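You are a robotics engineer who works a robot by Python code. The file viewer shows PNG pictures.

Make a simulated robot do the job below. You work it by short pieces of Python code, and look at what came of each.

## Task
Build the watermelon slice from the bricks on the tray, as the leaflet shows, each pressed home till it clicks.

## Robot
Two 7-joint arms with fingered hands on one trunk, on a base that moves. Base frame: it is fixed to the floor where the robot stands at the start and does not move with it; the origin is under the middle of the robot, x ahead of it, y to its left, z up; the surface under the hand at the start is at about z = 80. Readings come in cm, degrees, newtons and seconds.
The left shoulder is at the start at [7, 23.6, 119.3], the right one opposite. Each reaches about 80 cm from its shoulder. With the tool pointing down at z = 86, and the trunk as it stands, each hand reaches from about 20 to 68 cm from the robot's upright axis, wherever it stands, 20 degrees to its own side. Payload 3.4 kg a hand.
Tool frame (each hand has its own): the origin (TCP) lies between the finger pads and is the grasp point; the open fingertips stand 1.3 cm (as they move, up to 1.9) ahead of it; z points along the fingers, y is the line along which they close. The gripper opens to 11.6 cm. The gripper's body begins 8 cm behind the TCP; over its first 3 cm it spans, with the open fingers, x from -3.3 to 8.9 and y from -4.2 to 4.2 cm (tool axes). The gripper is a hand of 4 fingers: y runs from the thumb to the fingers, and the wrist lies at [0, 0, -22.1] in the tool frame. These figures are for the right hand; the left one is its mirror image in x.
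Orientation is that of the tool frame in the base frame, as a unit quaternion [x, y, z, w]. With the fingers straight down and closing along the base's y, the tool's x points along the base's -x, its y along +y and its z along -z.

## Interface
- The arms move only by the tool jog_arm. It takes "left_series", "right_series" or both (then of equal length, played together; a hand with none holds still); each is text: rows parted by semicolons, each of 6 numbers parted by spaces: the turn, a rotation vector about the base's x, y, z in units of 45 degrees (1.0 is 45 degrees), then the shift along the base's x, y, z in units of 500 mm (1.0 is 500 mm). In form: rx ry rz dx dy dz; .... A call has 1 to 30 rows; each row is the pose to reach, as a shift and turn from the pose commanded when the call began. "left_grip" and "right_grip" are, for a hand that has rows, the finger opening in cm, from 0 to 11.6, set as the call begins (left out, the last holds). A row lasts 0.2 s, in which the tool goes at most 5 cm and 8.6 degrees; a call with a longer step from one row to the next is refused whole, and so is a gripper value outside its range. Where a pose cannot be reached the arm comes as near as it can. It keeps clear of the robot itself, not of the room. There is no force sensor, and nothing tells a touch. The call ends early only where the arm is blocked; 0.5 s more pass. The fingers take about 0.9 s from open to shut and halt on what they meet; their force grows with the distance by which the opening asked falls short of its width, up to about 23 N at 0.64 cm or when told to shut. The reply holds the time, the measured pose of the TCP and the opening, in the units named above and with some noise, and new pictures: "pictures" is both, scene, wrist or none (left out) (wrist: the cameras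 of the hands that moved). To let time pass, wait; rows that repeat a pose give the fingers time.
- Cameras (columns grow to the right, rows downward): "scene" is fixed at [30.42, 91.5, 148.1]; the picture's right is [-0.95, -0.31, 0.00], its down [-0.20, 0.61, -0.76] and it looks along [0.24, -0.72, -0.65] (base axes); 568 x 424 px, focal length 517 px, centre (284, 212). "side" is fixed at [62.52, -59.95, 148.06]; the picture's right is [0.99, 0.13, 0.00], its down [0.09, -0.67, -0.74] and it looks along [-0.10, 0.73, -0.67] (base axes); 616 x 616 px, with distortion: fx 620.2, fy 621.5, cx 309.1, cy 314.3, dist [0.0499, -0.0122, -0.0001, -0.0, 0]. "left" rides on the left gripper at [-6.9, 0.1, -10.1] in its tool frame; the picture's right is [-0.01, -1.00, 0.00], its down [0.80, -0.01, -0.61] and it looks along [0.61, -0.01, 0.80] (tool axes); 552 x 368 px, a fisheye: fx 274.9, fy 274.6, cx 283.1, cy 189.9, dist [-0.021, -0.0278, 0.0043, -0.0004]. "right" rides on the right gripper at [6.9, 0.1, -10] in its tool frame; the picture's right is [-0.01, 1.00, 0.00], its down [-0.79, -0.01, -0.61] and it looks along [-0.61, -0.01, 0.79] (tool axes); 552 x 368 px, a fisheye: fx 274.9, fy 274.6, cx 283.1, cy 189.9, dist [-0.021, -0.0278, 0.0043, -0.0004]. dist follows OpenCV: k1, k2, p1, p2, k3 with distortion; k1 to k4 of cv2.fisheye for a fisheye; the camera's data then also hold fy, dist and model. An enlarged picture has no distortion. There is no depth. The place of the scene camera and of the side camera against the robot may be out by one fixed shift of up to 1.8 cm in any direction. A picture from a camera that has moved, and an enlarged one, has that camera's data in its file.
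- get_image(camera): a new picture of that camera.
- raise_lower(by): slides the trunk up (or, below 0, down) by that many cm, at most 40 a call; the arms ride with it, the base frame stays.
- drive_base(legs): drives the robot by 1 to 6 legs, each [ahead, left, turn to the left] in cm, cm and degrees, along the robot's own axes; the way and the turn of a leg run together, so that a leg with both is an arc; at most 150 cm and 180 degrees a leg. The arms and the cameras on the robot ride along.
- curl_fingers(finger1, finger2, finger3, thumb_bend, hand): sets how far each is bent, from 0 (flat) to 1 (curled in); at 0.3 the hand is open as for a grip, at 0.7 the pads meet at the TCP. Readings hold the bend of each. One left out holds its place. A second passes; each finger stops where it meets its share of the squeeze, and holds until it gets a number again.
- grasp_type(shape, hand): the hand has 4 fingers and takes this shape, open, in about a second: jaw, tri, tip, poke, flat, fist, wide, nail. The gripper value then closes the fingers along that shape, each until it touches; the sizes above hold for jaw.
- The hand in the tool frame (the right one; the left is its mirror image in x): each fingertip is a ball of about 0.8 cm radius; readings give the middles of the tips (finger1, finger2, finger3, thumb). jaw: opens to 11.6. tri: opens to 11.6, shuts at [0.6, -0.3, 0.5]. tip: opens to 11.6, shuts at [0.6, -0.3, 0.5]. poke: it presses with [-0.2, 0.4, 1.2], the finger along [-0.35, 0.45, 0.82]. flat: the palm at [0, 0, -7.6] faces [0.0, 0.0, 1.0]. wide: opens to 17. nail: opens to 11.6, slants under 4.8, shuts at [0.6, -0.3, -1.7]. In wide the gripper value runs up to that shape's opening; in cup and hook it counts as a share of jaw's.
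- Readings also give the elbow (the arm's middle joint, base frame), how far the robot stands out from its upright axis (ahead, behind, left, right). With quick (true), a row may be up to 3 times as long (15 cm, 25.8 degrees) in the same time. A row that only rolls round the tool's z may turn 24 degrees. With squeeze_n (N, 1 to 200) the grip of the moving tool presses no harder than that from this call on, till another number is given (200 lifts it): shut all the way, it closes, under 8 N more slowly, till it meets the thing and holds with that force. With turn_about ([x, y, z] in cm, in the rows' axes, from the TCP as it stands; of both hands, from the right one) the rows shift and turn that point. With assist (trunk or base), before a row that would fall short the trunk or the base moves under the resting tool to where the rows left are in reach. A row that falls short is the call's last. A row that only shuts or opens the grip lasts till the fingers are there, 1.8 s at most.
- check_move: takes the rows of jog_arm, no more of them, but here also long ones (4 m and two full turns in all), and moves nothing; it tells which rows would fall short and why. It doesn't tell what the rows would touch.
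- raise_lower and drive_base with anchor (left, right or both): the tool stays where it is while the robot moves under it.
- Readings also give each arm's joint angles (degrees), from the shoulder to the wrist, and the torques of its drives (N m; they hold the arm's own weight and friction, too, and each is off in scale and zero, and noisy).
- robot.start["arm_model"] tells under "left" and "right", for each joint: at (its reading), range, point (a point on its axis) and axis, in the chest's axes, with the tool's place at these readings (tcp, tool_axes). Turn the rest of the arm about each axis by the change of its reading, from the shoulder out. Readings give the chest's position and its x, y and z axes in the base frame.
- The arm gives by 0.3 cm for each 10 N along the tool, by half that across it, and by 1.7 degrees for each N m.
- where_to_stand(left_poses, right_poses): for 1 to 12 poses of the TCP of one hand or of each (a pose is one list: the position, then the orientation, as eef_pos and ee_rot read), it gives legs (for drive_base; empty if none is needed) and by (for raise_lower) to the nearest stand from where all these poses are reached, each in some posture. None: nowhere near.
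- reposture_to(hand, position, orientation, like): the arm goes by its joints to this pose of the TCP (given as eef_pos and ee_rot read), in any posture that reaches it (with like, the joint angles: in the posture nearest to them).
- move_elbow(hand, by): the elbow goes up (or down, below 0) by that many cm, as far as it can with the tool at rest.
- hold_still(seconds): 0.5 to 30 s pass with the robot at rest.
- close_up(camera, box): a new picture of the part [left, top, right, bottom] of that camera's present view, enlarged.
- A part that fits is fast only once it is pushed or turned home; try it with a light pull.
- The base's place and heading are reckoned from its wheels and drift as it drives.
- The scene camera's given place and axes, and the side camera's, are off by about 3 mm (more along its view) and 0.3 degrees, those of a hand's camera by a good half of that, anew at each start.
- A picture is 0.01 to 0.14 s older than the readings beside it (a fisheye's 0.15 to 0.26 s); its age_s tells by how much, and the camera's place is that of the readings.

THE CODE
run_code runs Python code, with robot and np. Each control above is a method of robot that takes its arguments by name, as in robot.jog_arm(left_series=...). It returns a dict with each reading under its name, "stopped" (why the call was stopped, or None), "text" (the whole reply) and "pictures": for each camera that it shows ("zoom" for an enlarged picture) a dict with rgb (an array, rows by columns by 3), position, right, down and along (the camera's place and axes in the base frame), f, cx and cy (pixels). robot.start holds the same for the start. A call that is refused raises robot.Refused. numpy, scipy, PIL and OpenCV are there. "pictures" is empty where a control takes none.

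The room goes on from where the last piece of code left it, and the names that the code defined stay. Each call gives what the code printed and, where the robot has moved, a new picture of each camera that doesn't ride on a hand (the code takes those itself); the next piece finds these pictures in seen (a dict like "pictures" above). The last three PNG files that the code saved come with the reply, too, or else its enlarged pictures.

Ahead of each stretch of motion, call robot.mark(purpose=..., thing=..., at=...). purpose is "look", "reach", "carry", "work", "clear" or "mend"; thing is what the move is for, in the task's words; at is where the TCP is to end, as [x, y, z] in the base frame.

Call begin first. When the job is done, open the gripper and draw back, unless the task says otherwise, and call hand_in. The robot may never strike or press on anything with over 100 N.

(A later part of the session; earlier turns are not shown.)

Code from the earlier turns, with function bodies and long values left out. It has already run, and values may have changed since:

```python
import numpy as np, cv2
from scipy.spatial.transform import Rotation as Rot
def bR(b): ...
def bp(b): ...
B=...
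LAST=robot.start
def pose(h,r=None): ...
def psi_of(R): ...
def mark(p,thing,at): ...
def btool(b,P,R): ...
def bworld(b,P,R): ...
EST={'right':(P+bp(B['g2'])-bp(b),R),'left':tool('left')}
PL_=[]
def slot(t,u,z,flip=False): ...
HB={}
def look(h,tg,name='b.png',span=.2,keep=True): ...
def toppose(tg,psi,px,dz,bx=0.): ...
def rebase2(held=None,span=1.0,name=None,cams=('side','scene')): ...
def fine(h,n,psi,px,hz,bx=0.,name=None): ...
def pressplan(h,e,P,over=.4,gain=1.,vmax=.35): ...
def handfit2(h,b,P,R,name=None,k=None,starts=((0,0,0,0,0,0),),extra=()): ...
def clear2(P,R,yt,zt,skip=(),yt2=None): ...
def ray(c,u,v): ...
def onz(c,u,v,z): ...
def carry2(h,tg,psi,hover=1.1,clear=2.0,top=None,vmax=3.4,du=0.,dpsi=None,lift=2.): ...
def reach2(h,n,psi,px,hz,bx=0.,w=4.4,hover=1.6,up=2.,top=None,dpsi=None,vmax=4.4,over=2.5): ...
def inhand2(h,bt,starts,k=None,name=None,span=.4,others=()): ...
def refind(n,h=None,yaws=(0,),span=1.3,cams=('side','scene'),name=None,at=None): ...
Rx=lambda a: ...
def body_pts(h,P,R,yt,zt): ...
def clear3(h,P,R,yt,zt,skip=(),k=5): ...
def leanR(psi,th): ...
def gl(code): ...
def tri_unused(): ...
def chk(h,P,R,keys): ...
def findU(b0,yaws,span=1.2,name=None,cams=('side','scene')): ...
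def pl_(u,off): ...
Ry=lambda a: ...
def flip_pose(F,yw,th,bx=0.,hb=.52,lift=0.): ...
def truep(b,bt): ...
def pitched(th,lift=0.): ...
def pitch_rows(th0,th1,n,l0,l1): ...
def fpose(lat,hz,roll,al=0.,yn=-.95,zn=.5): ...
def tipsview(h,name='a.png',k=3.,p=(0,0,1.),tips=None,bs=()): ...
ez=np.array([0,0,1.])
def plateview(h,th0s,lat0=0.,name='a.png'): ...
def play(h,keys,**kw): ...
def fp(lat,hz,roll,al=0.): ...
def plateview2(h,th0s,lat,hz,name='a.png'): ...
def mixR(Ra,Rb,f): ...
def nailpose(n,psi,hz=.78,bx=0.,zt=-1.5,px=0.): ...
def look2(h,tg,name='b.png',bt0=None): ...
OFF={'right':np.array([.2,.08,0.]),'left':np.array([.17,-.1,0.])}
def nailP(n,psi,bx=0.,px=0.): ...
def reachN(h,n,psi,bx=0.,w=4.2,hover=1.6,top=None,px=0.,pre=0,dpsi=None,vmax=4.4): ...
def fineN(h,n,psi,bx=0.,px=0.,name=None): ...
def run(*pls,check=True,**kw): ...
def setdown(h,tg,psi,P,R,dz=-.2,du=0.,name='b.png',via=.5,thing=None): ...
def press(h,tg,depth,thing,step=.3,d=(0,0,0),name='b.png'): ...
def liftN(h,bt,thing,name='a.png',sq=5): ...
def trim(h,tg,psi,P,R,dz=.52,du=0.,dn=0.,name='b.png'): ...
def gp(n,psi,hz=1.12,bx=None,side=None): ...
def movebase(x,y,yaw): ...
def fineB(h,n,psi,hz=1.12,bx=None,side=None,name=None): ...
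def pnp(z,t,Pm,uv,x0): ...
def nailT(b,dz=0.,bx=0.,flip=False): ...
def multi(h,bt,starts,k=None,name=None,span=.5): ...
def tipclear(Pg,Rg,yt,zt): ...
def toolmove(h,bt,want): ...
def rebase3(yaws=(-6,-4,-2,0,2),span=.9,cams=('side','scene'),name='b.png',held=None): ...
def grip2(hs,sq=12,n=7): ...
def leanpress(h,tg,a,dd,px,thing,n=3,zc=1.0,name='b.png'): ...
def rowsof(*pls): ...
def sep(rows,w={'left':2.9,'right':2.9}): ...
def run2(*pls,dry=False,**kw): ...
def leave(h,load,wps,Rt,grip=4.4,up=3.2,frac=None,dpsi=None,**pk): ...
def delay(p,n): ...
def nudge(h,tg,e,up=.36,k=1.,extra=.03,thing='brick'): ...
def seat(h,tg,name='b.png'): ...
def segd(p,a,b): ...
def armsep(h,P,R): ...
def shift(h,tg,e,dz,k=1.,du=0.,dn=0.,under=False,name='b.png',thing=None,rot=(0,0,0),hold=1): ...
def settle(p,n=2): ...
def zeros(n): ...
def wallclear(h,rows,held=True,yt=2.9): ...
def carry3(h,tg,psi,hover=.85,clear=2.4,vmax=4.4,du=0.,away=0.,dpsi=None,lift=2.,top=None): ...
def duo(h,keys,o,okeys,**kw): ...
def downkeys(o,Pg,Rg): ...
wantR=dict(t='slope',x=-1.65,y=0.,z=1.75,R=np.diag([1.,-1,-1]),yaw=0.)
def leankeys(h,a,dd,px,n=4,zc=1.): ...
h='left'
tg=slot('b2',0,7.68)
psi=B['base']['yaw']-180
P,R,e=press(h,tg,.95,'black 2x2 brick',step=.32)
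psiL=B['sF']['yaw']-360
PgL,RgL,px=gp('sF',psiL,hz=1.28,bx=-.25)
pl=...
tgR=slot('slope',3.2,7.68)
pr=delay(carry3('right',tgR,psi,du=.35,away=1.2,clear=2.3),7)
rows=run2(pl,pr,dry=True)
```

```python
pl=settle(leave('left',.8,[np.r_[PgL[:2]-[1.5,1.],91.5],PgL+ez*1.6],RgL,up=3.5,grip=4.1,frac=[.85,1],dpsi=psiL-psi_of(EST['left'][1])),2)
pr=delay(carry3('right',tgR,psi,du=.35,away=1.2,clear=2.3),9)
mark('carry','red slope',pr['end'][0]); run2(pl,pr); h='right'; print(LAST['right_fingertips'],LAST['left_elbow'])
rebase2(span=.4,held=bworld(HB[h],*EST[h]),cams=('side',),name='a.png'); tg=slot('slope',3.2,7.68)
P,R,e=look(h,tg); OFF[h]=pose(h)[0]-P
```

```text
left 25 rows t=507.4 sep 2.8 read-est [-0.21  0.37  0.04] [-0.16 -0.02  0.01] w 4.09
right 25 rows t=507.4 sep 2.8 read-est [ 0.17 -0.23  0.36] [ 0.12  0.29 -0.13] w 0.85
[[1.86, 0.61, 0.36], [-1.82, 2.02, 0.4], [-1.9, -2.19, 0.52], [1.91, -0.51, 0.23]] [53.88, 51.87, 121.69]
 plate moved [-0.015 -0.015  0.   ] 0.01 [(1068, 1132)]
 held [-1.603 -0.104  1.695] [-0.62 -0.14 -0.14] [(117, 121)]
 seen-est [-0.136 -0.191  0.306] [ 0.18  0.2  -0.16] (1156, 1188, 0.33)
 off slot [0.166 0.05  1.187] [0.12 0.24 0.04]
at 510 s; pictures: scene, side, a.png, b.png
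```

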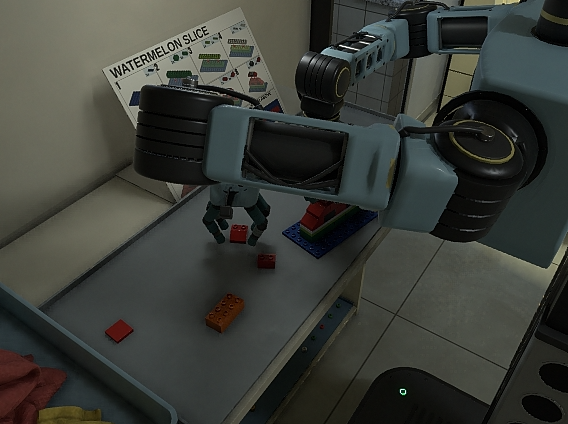

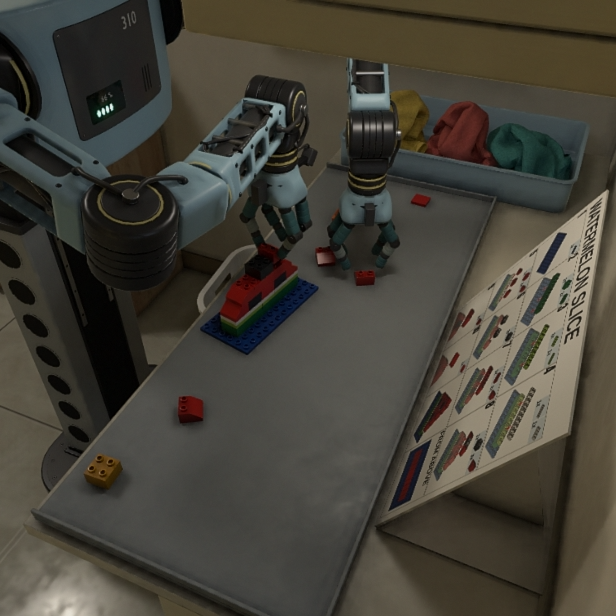

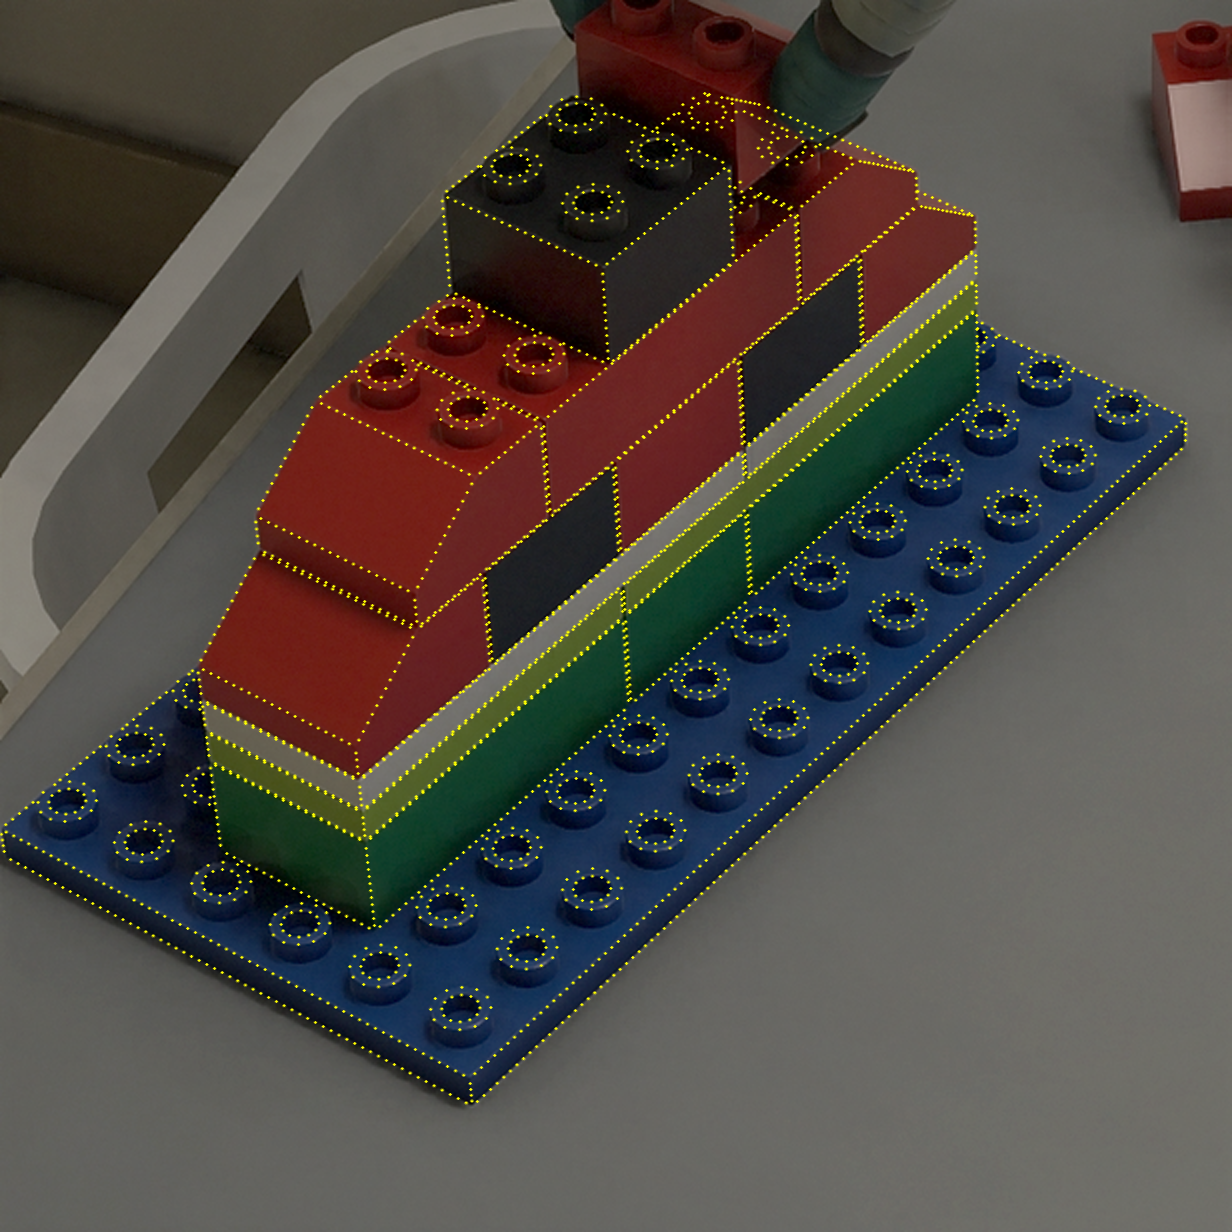

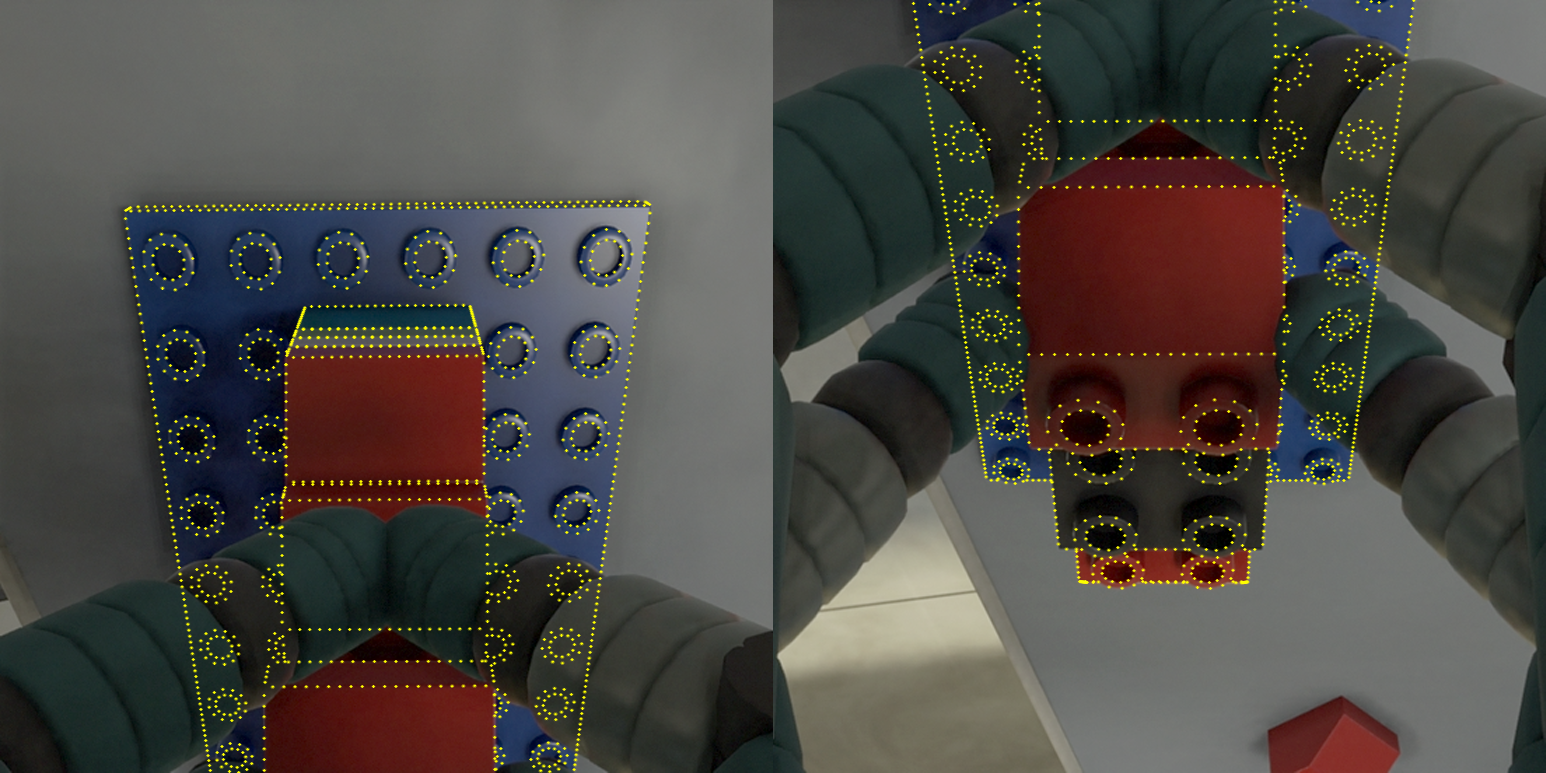

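```python
def shift(h,tg,e,dz,k=1.,du=0.,dn=0.,under=False,name='b.png',thing=None,rot=(0,0,0),hold=1,other=None,**kw):
    """from the commanded pose: cancels the measured offset (and the chosen share of the turns) and goes to height dz"""
    Pc,Rc=EST[h]; Rb=bR(B['base']); d=Rb@np.array([-e[0][0]*k+du,-e[0][1]*k+dn,0]); dzz=dz-e[0][2]; n=max(2,int(np.ceil(abs(dzz)/.3)))
    Q=Rot.from_rotvec(np.radians(Rb@(-e[1]*np.array(rot)))).as_matrix(); c=Pc+Rc@bp(HB[h]); d=d+(c+Q@(Pc-c)-Pc); Rn=Q@Rc
    if thing: mark('carry',thing,Pc+d+ez*dzz)
    keys=[(Pc+d*min(1,(i+1)/max(1,n-1))+ez*dzz*(i+1)/n,Rn) for i in range(n)]+[(Pc+d+ez*dzz,Rn)]*hold
    duo(h,keys,*other,**kw) if other else play(h,keys,**kw)
    if under: return look2(h,tg,name=name)
    P,R,e=look(h,tg,name=name); OFF[h]=pose(h)[0]-P; return P,R,e
PgL,RgL=fineB('left','sF',psiL,hz=1.25,bx=-.25)
P,R,e=shift(h,tg,e,.6,du=.01,other=('left',downkeys('left',PgL,RgL)))
wantL=dict(t='slope',x=1.65,y=0.,z=1.75,R=np.diag([-1.,1,-1]),yaw=0.); btL=inhand2('left',wantL,[(0,0,0)],span=.3,name='a.png')
```

```text
held [ 2.235 -0.346  3.533] [ 0.08  0.17 -0.03] [(170, 175)]
 true-est [-0.46  0.49  0.16] [ 0.15  0.11 -0.03] read [-0.21  0.37  0.04]
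 held [-1.613 -0.102  1.708] [-0.72 -0.21 -0.17] [(116, 120)]
 seen-est [-0.191 -0.102  0.253] [ 0.19  0.22 -0.16] (1104, 1134, 0.33)
 off slot [0.055 0.088 0.534] [0.04 0.31 0.07]
 held [ 1.558 -0.076  1.786] [ 0.16  0.21 -0.05] [(167, 172)]
  tips on brick [[3.41, 3.03, 1.4], [-0.34, 2.94, 1.31], [-0.32, -2.87, 1.32], [3.36, -2.72, 1.29]]
at 515 s; pictures: scene, side, b.png, a.png
```

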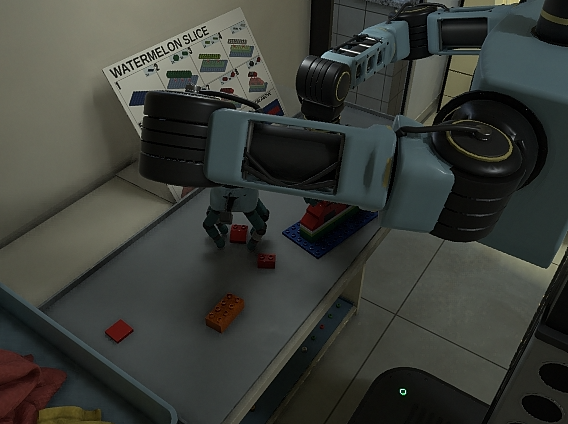

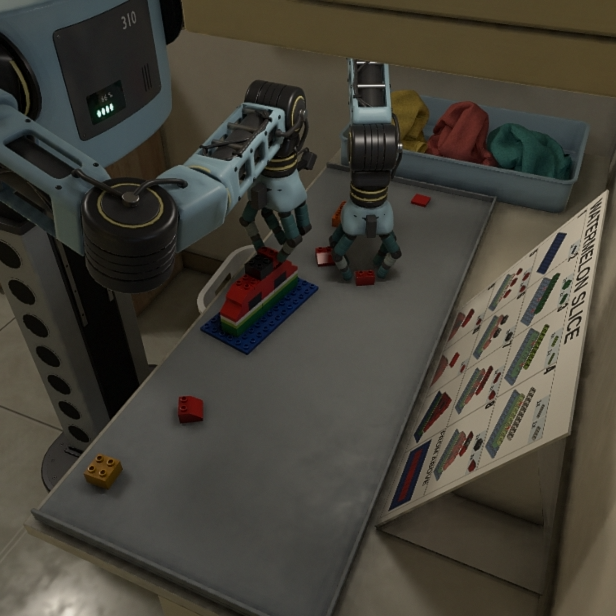

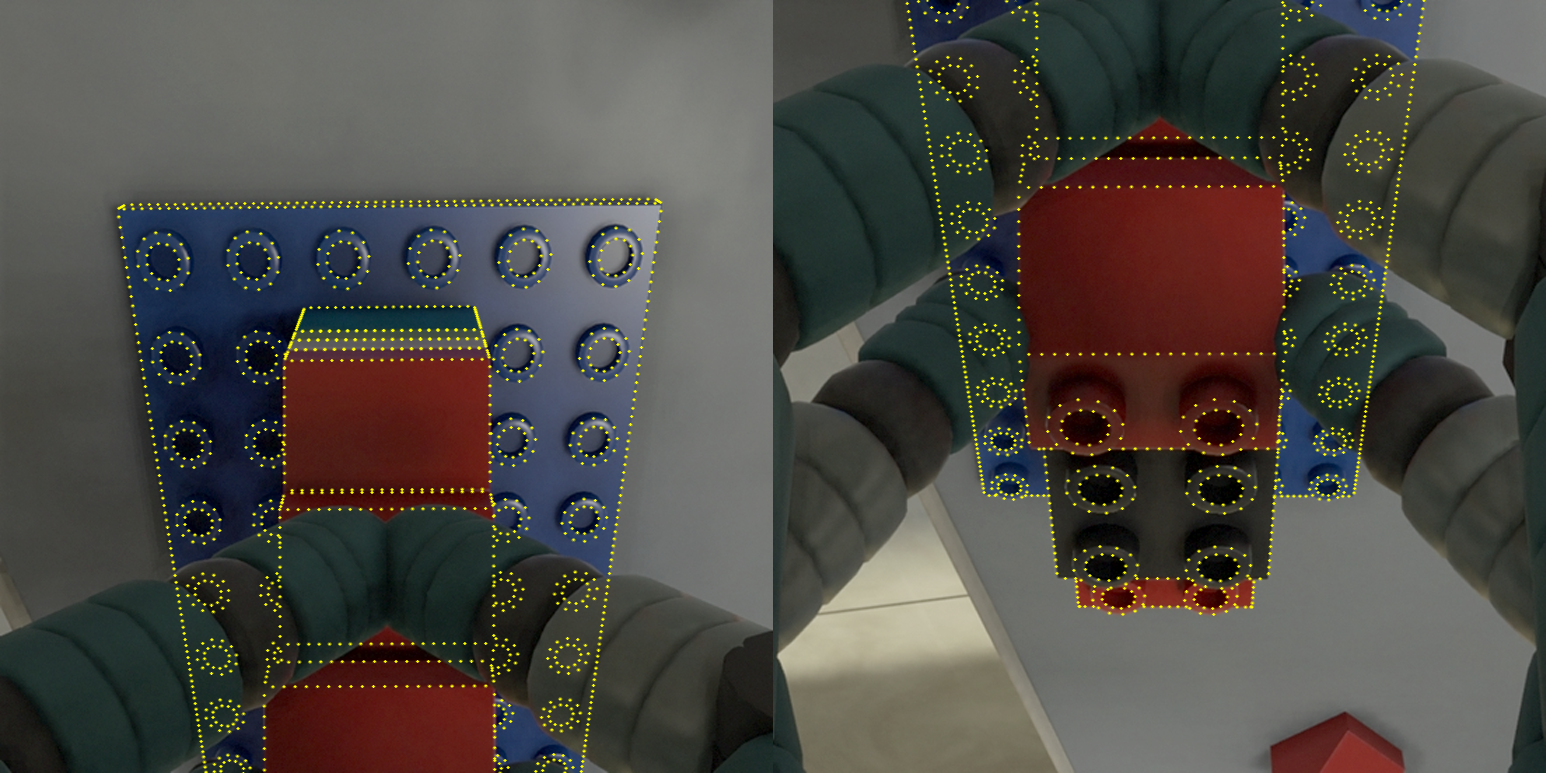

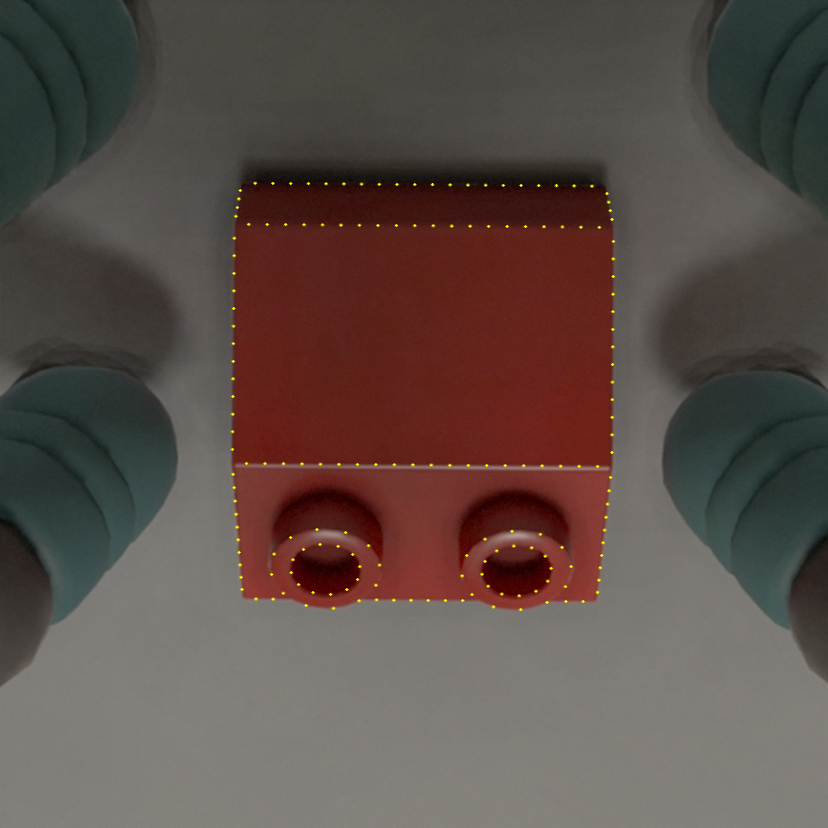

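```python
def seatkeys(h,e,dz=.15,du=0.,dn=0.):
    Pc,Rc=EST[h]; d=bR(B['base'])@[-e[0][0]+du,-e[0][1]+dn,0]; z=dz-e[0][2]
    return [(Pc+d+ez*z*f,Rc) for f in(.05,.5,1,1)]
keys=seatkeys(h,e,dn=-.015); mark('carry','red slope',keys[-1][0])
play(h,keys,left_series=zeros(4),left_grip=0,squeeze_n=12); P,R,e=look2(h,tg)
```

```text
seen-est [-0.074 -0.217  0.11 ] [ 0.14  0.25 -0.19] (1096, 1134, 0.32)
 off slot [0.002 0.008 0.353] [ 0.33 -0.02 -0.21] [(119, 122)] load 0.42 read-seen [ 0.31  0.09 -0.06]
at 519 s; pictures: scene, side, b.png
```

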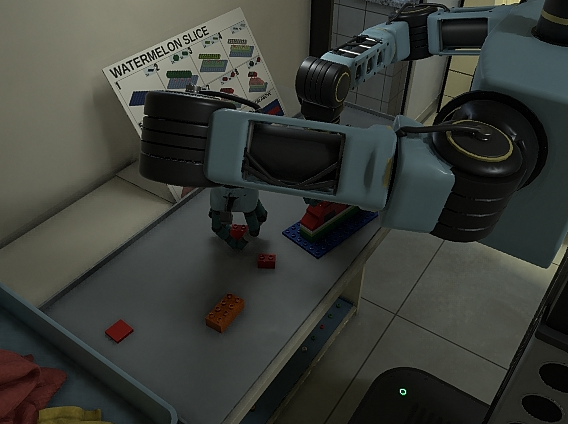

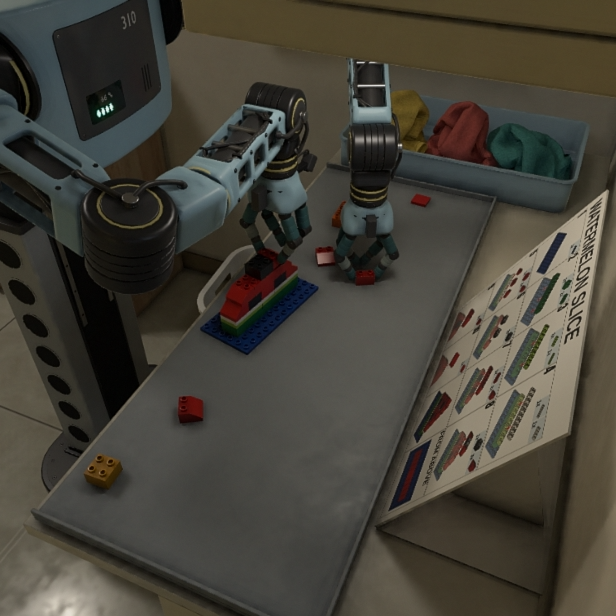

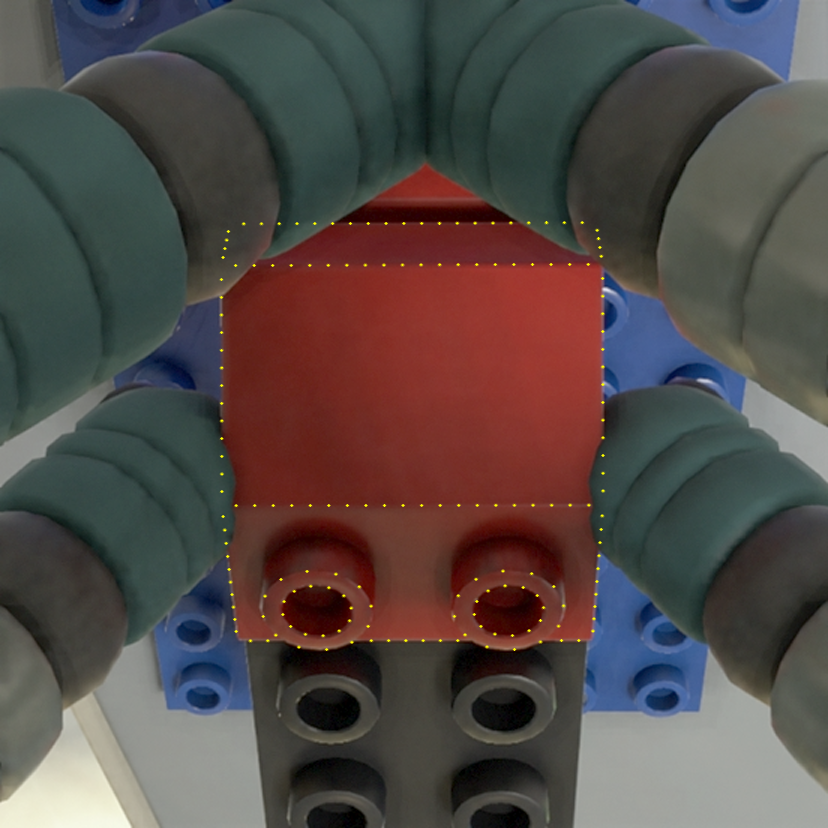

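```python
P,R,e=leanpress(h,tg,3.5,1.05,-1.9,'red slope',n=4); print(bp(btool(tg,P,R)))
HB['left']=inhand2('left',btL,[(0,0,0)],span=.3,name='a.png')
```

```text
[[1.86, 0.61, 0.36], [-1.82, 2.02, 0.4], [-1.88, -2.17, 0.35], [1.91, -0.51, 0.23]] [3.96, -1.17, -0.84, 0.21, -0.07, 1.01, 0.16]
 seen-est [ 0.018 -0.131  0.154] [ 0.11  0.23 -0.17] (1088, 1110, 0.35)
 off slot [0.032 0.031 0.046] [ 0.27 -0.13 -0.15] [(133, 140)] load 0.94 read-seen [ 0.22  0.   -0.1 ]
[-1.565 -0.079  1.477]
 held [ 1.55  -0.065  1.729] [ 0.24  0.04 -0.06] [(101, 111)]
  tips on brick [[3.46, 0.81, 1.3], [-0.35, 2.19, 1.27], [-0.36, -2.0, 1.29], [3.32, -0.26, 1.36]]
at 523 s; pictures: scene, side, b.png, a.png
```

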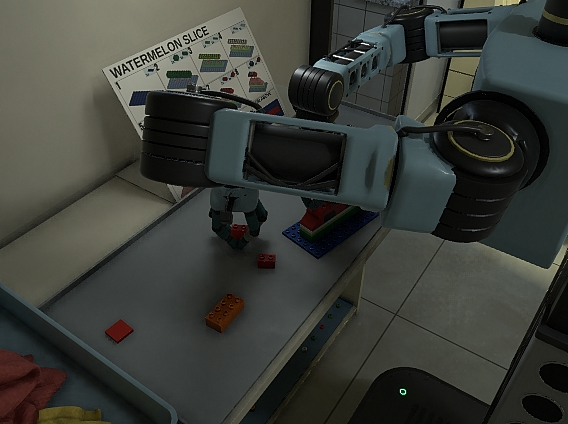

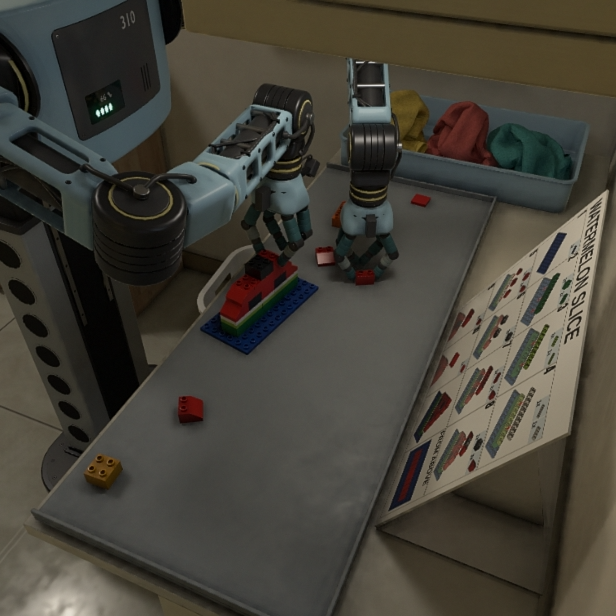

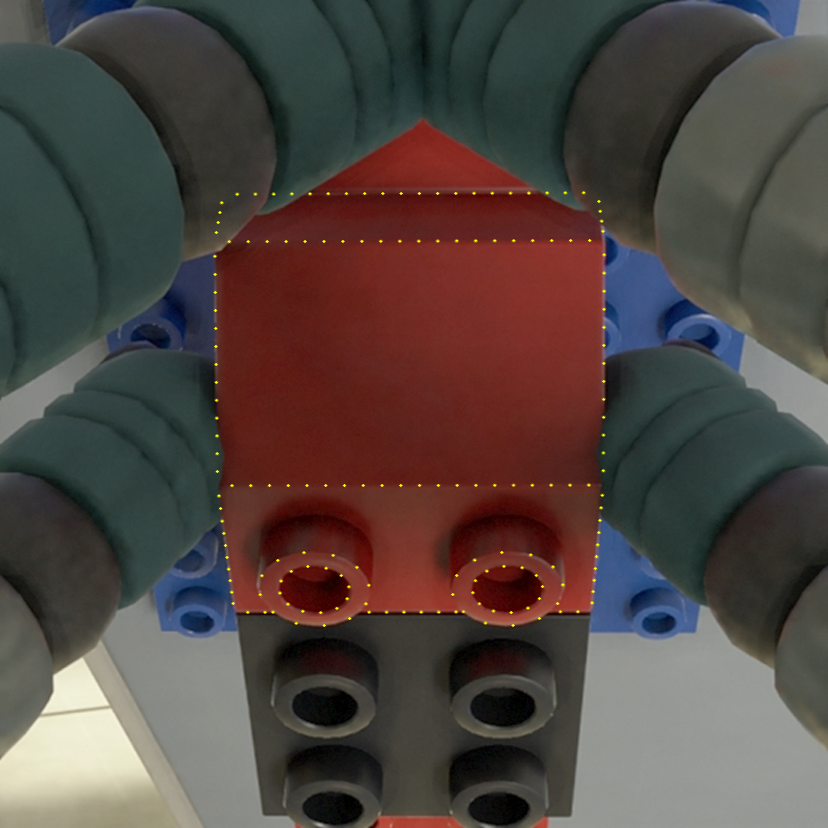

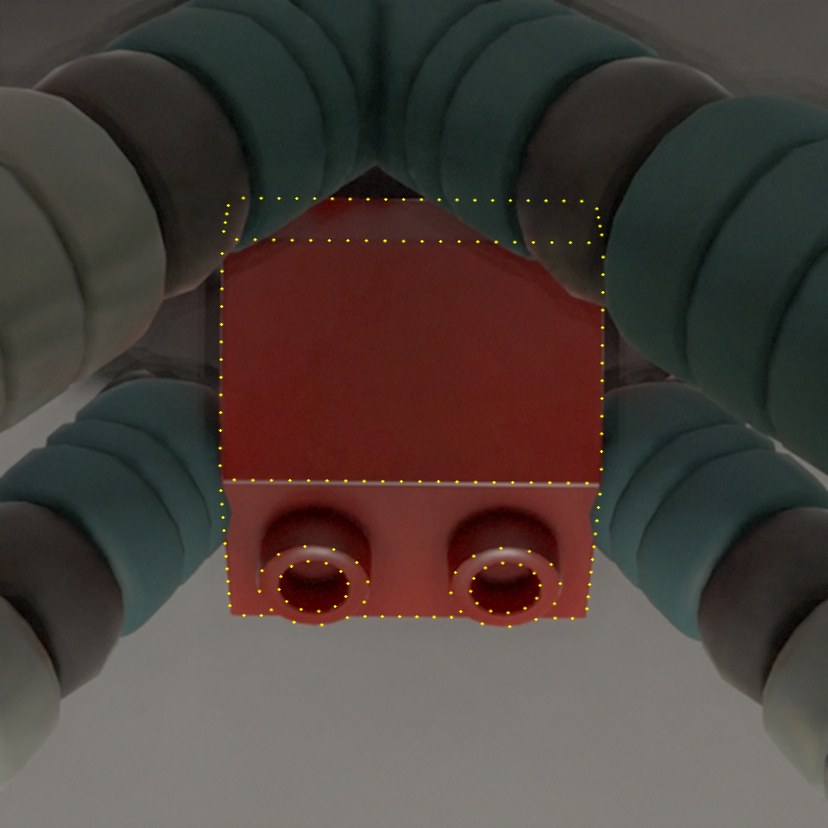

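```python
PL_.append(dict(tg)); B.pop('sC',None)
refind('sB',span=.4,cams=('side',)); psiR=B['sB']['yaw']-180; PgR,RgR,px=gp('sB',psiR,hz=1.25,bx=-.25); print(px,clear3('right',PgR,RgR,3.,.45,skip=('sB',)))
P_=EST['right'][0]
pr=settle(leave('right',.75,[np.r_[P_[:2]+[-1,-9],P_[2]+4.3],np.r_[PgR[:2]+[.3,2],89.],PgR+ez*1.6],RgR,up=3.3,frac=[.2,1,1]),10)
tgL=slot('slope',-3.2,7.68,True)
pl=delay(carry3('left',tgL,psi,du=-.35,away=-1.3,clear=2.3,dpsi=psi-psiL),3)
rows=run2(pl,pr,dry=True); print(wallclear('left',rows['left']),wallclear('right',rows['right'],held=False))
```

```text
sB moved [ 0.01 -0.01  0.  ] -0.0 [(181, 211)]
-1.9 [('tray', (2.67, 'f')), ('base', (6.79, 'f')), ('wall', (7.32, 'f')), ('ye', (8.03, 'f')), ('rimR', (14.67, 'f'))]
26 rows, sep [3.7, 3.5, 2.9, 3.3, 5.1, 5.5, 6.1, 6.6, 7.3, 8.4, 9.7, 11.2, 13.0, 13.7, 13.4, 12.7, 11.6, 10.6, 9.2, 7.4, 5.8, 4.2, 4.2, 5.1, 5.1, 5.1] every row is in reach
left fingertips at the last pose, as now bent (base frame): [[43.2, 7.5, 90.7], [46.1, 10.2, 90.8], [42.4, 12.2, 90.7], [42.3, 8.1, 90.8]]
right fingertips at the last pose, as now bent (base frame): [[43.6, -8.0, 84.2], [40.2, -10.3, 84.3], [39.2, -6.3, 84.2], [43.3, -7.0, 84.3]]
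[9.0, 9.0, 9.0, 9.0, 9.0, 9.0, 9.0, 8.94, 7.88, 6.67, 5.16, 4.04, 3.02, 2.12, 1.76, 1.48, 0.98, 0.85, 0.85, 0.85, 0.85, 0.85, 1.02, 0.41, 0.41, 0.41] [0.27, 0.27, 0.27, 0.65, 0.96, 0.97, 0.82, 1.13, 2.0, 2.4, 3.22, 4.72, 6.89, 9.0, 9.0, 9.0, 9.0, 9.0, 9.0, 9.0, 9.0, 9.0, 9.0, 9.0, 9.0, 9.0]
at 525 s; pictures: scene, side, 1627_zoom.png
```

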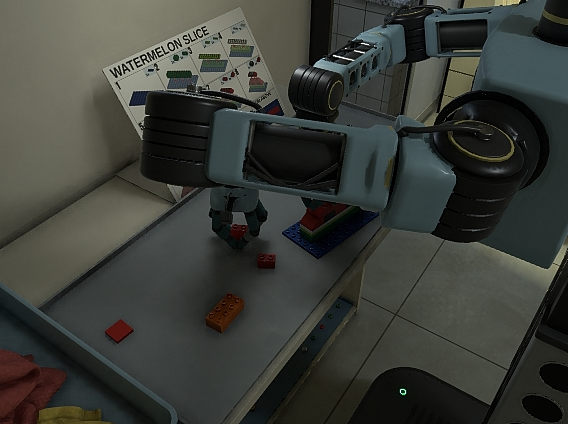

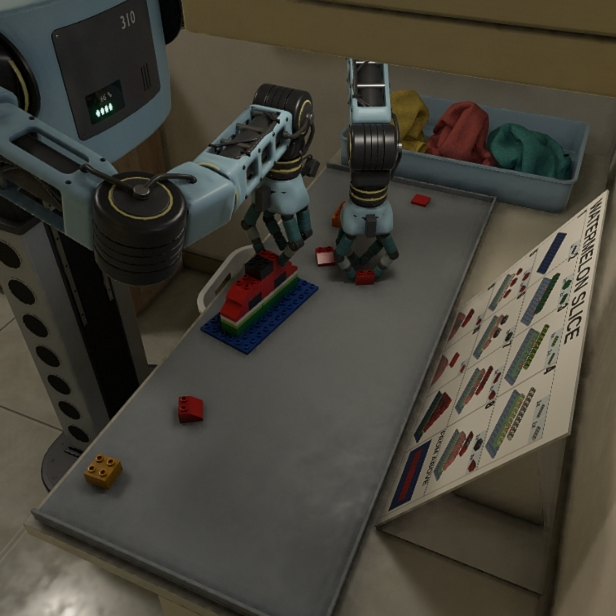

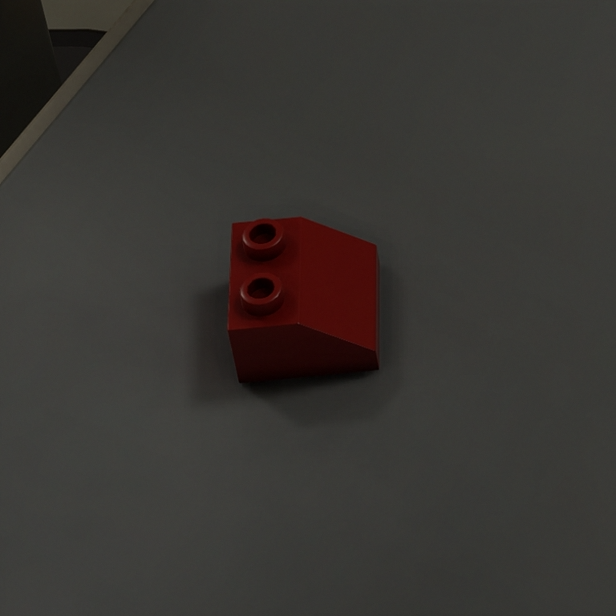

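```python
mark('carry','red slope',pl['end'][0]); run2(pl,pr); h='left'; print(LAST['left_fingertips'],LAST['left_elbow'])
rebase2(span=.4,held=bworld(HB[h],*EST[h]),cams=('side','scene'),name='a.png'); tg=slot('slope',-3.2,7.68,True)
P,R,e=look(h,tg); OFF[h]=pose(h)[0]-P
```

```text
left 26 rows t=531.3 sep 2.9 read-est [ 0.23 -0.09 -0.05] [ 0.03  0.39 -0.16] w 0.48
right 26 rows t=531.3 sep 2.9 read-est [ 0.04 -0.13  0.24] [ 0.01 -0.11  0.1 ] w 4.37
[[-1.91, 0.75, 0.44], [1.9, 2.13, 0.47], [1.91, -2.06, 0.43], [-1.77, -0.32, 0.37]] [49.67, 34.96, 129.55]
 plate moved [0.007 0.011 0.   ] 0.01 [(782, 934), (1086, 1146)]
 held [ 1.551 -0.062  1.697] [0.22 0.56 0.08] [(110, 112)]
 seen-est [ 0.099 -0.262 -0.027] [-0.12  0.14 -0.08] (1116, 1146, 0.36)
 off slot [-0.548 -0.223  0.85 ] [ 0.04 -0.34 -0.22]
at 531 s; pictures: scene, side, a.png, b.png
```

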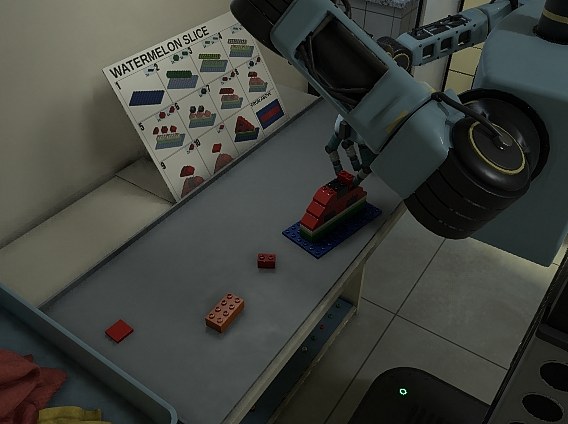

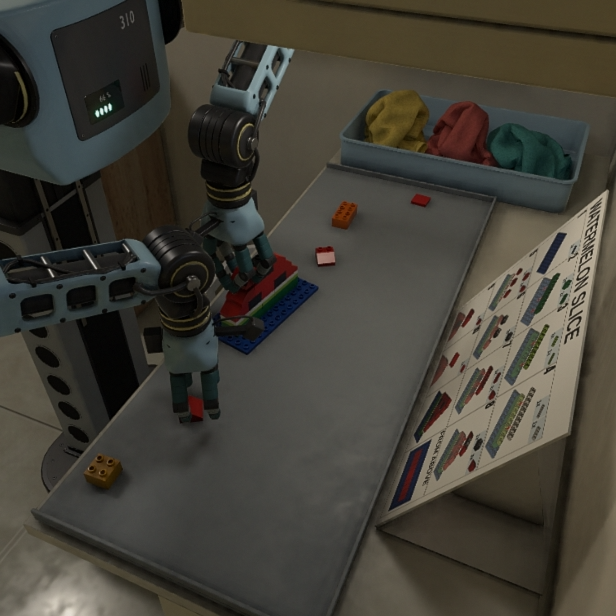

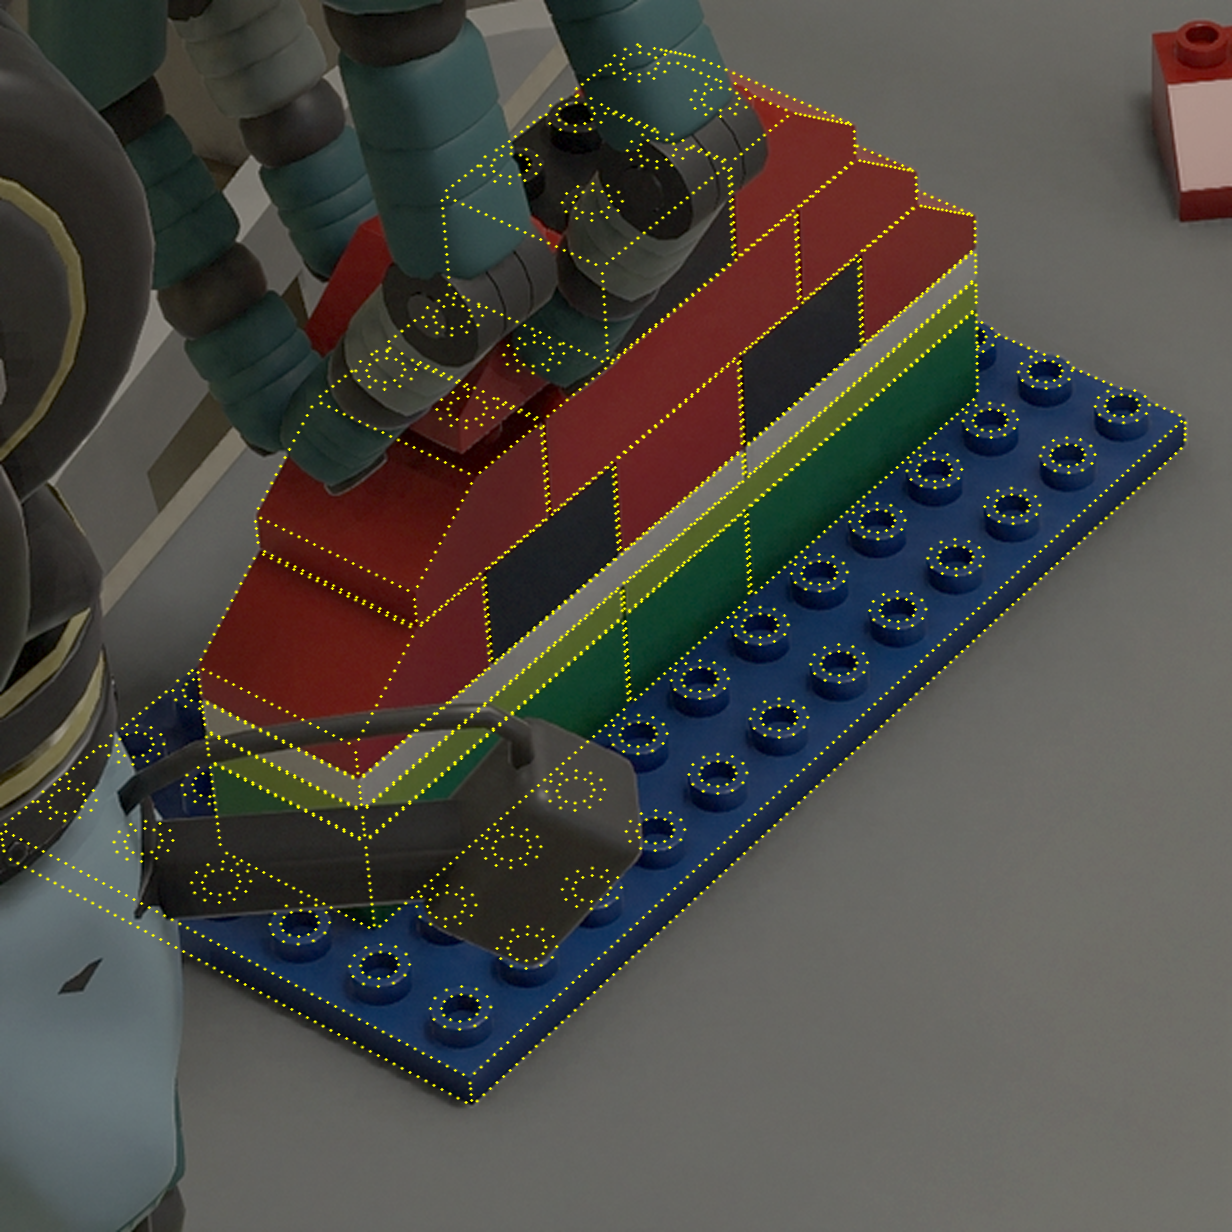

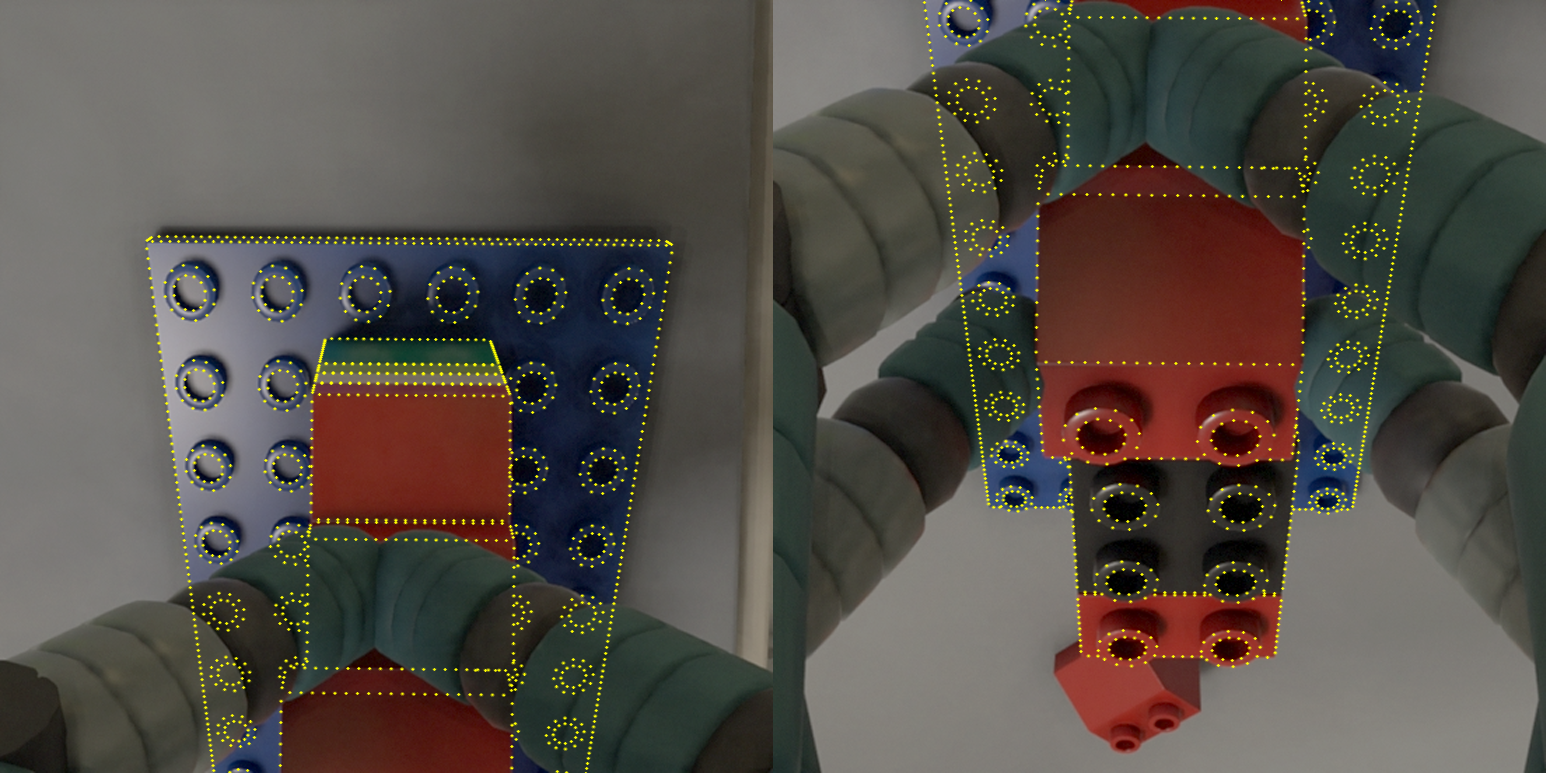

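```python
PgR,RgR=fineB('right','sB',psiR,hz=1.25,bx=-.25)
P,R,e=shift(h,tg,e,.6,du=-.05,other=('right',downkeys('right',PgR,RgR)))
btR=inhand2('right',wantR,[(0,0,0)],span=.3,name='a.png')
```

```text
held [-1.42  -0.091  3.547] [-0.25  0.    0.17] [(174, 176)]
 true-est [-0.2  -0.16  0.2 ] [0.24 0.07 0.17] read [ 0.04 -0.13  0.24]
 held [ 1.528 -0.064  1.681] [ 0.27  0.21 -0.  ] [(107, 114)]
 seen-est [ 0.123 -0.17  -0.006] [-0.11  0.09 -0.08] (1182, 1213, 0.36)
 off slot [0.02  0.022 0.638] [ 0.06 -0.02 -0.14]
 held [-1.707  0.13   1.89 ] [-0.38 -0.01 -0.41] [(167, 172)]
  tips on brick [[3.58, -3.0, 1.41], [-0.2, -2.94, 1.36], [-0.24, 3.09, 1.51], [3.6, 3.05, 1.37]]
at 532 s; pictures: scene, side, b.png, a.png
```

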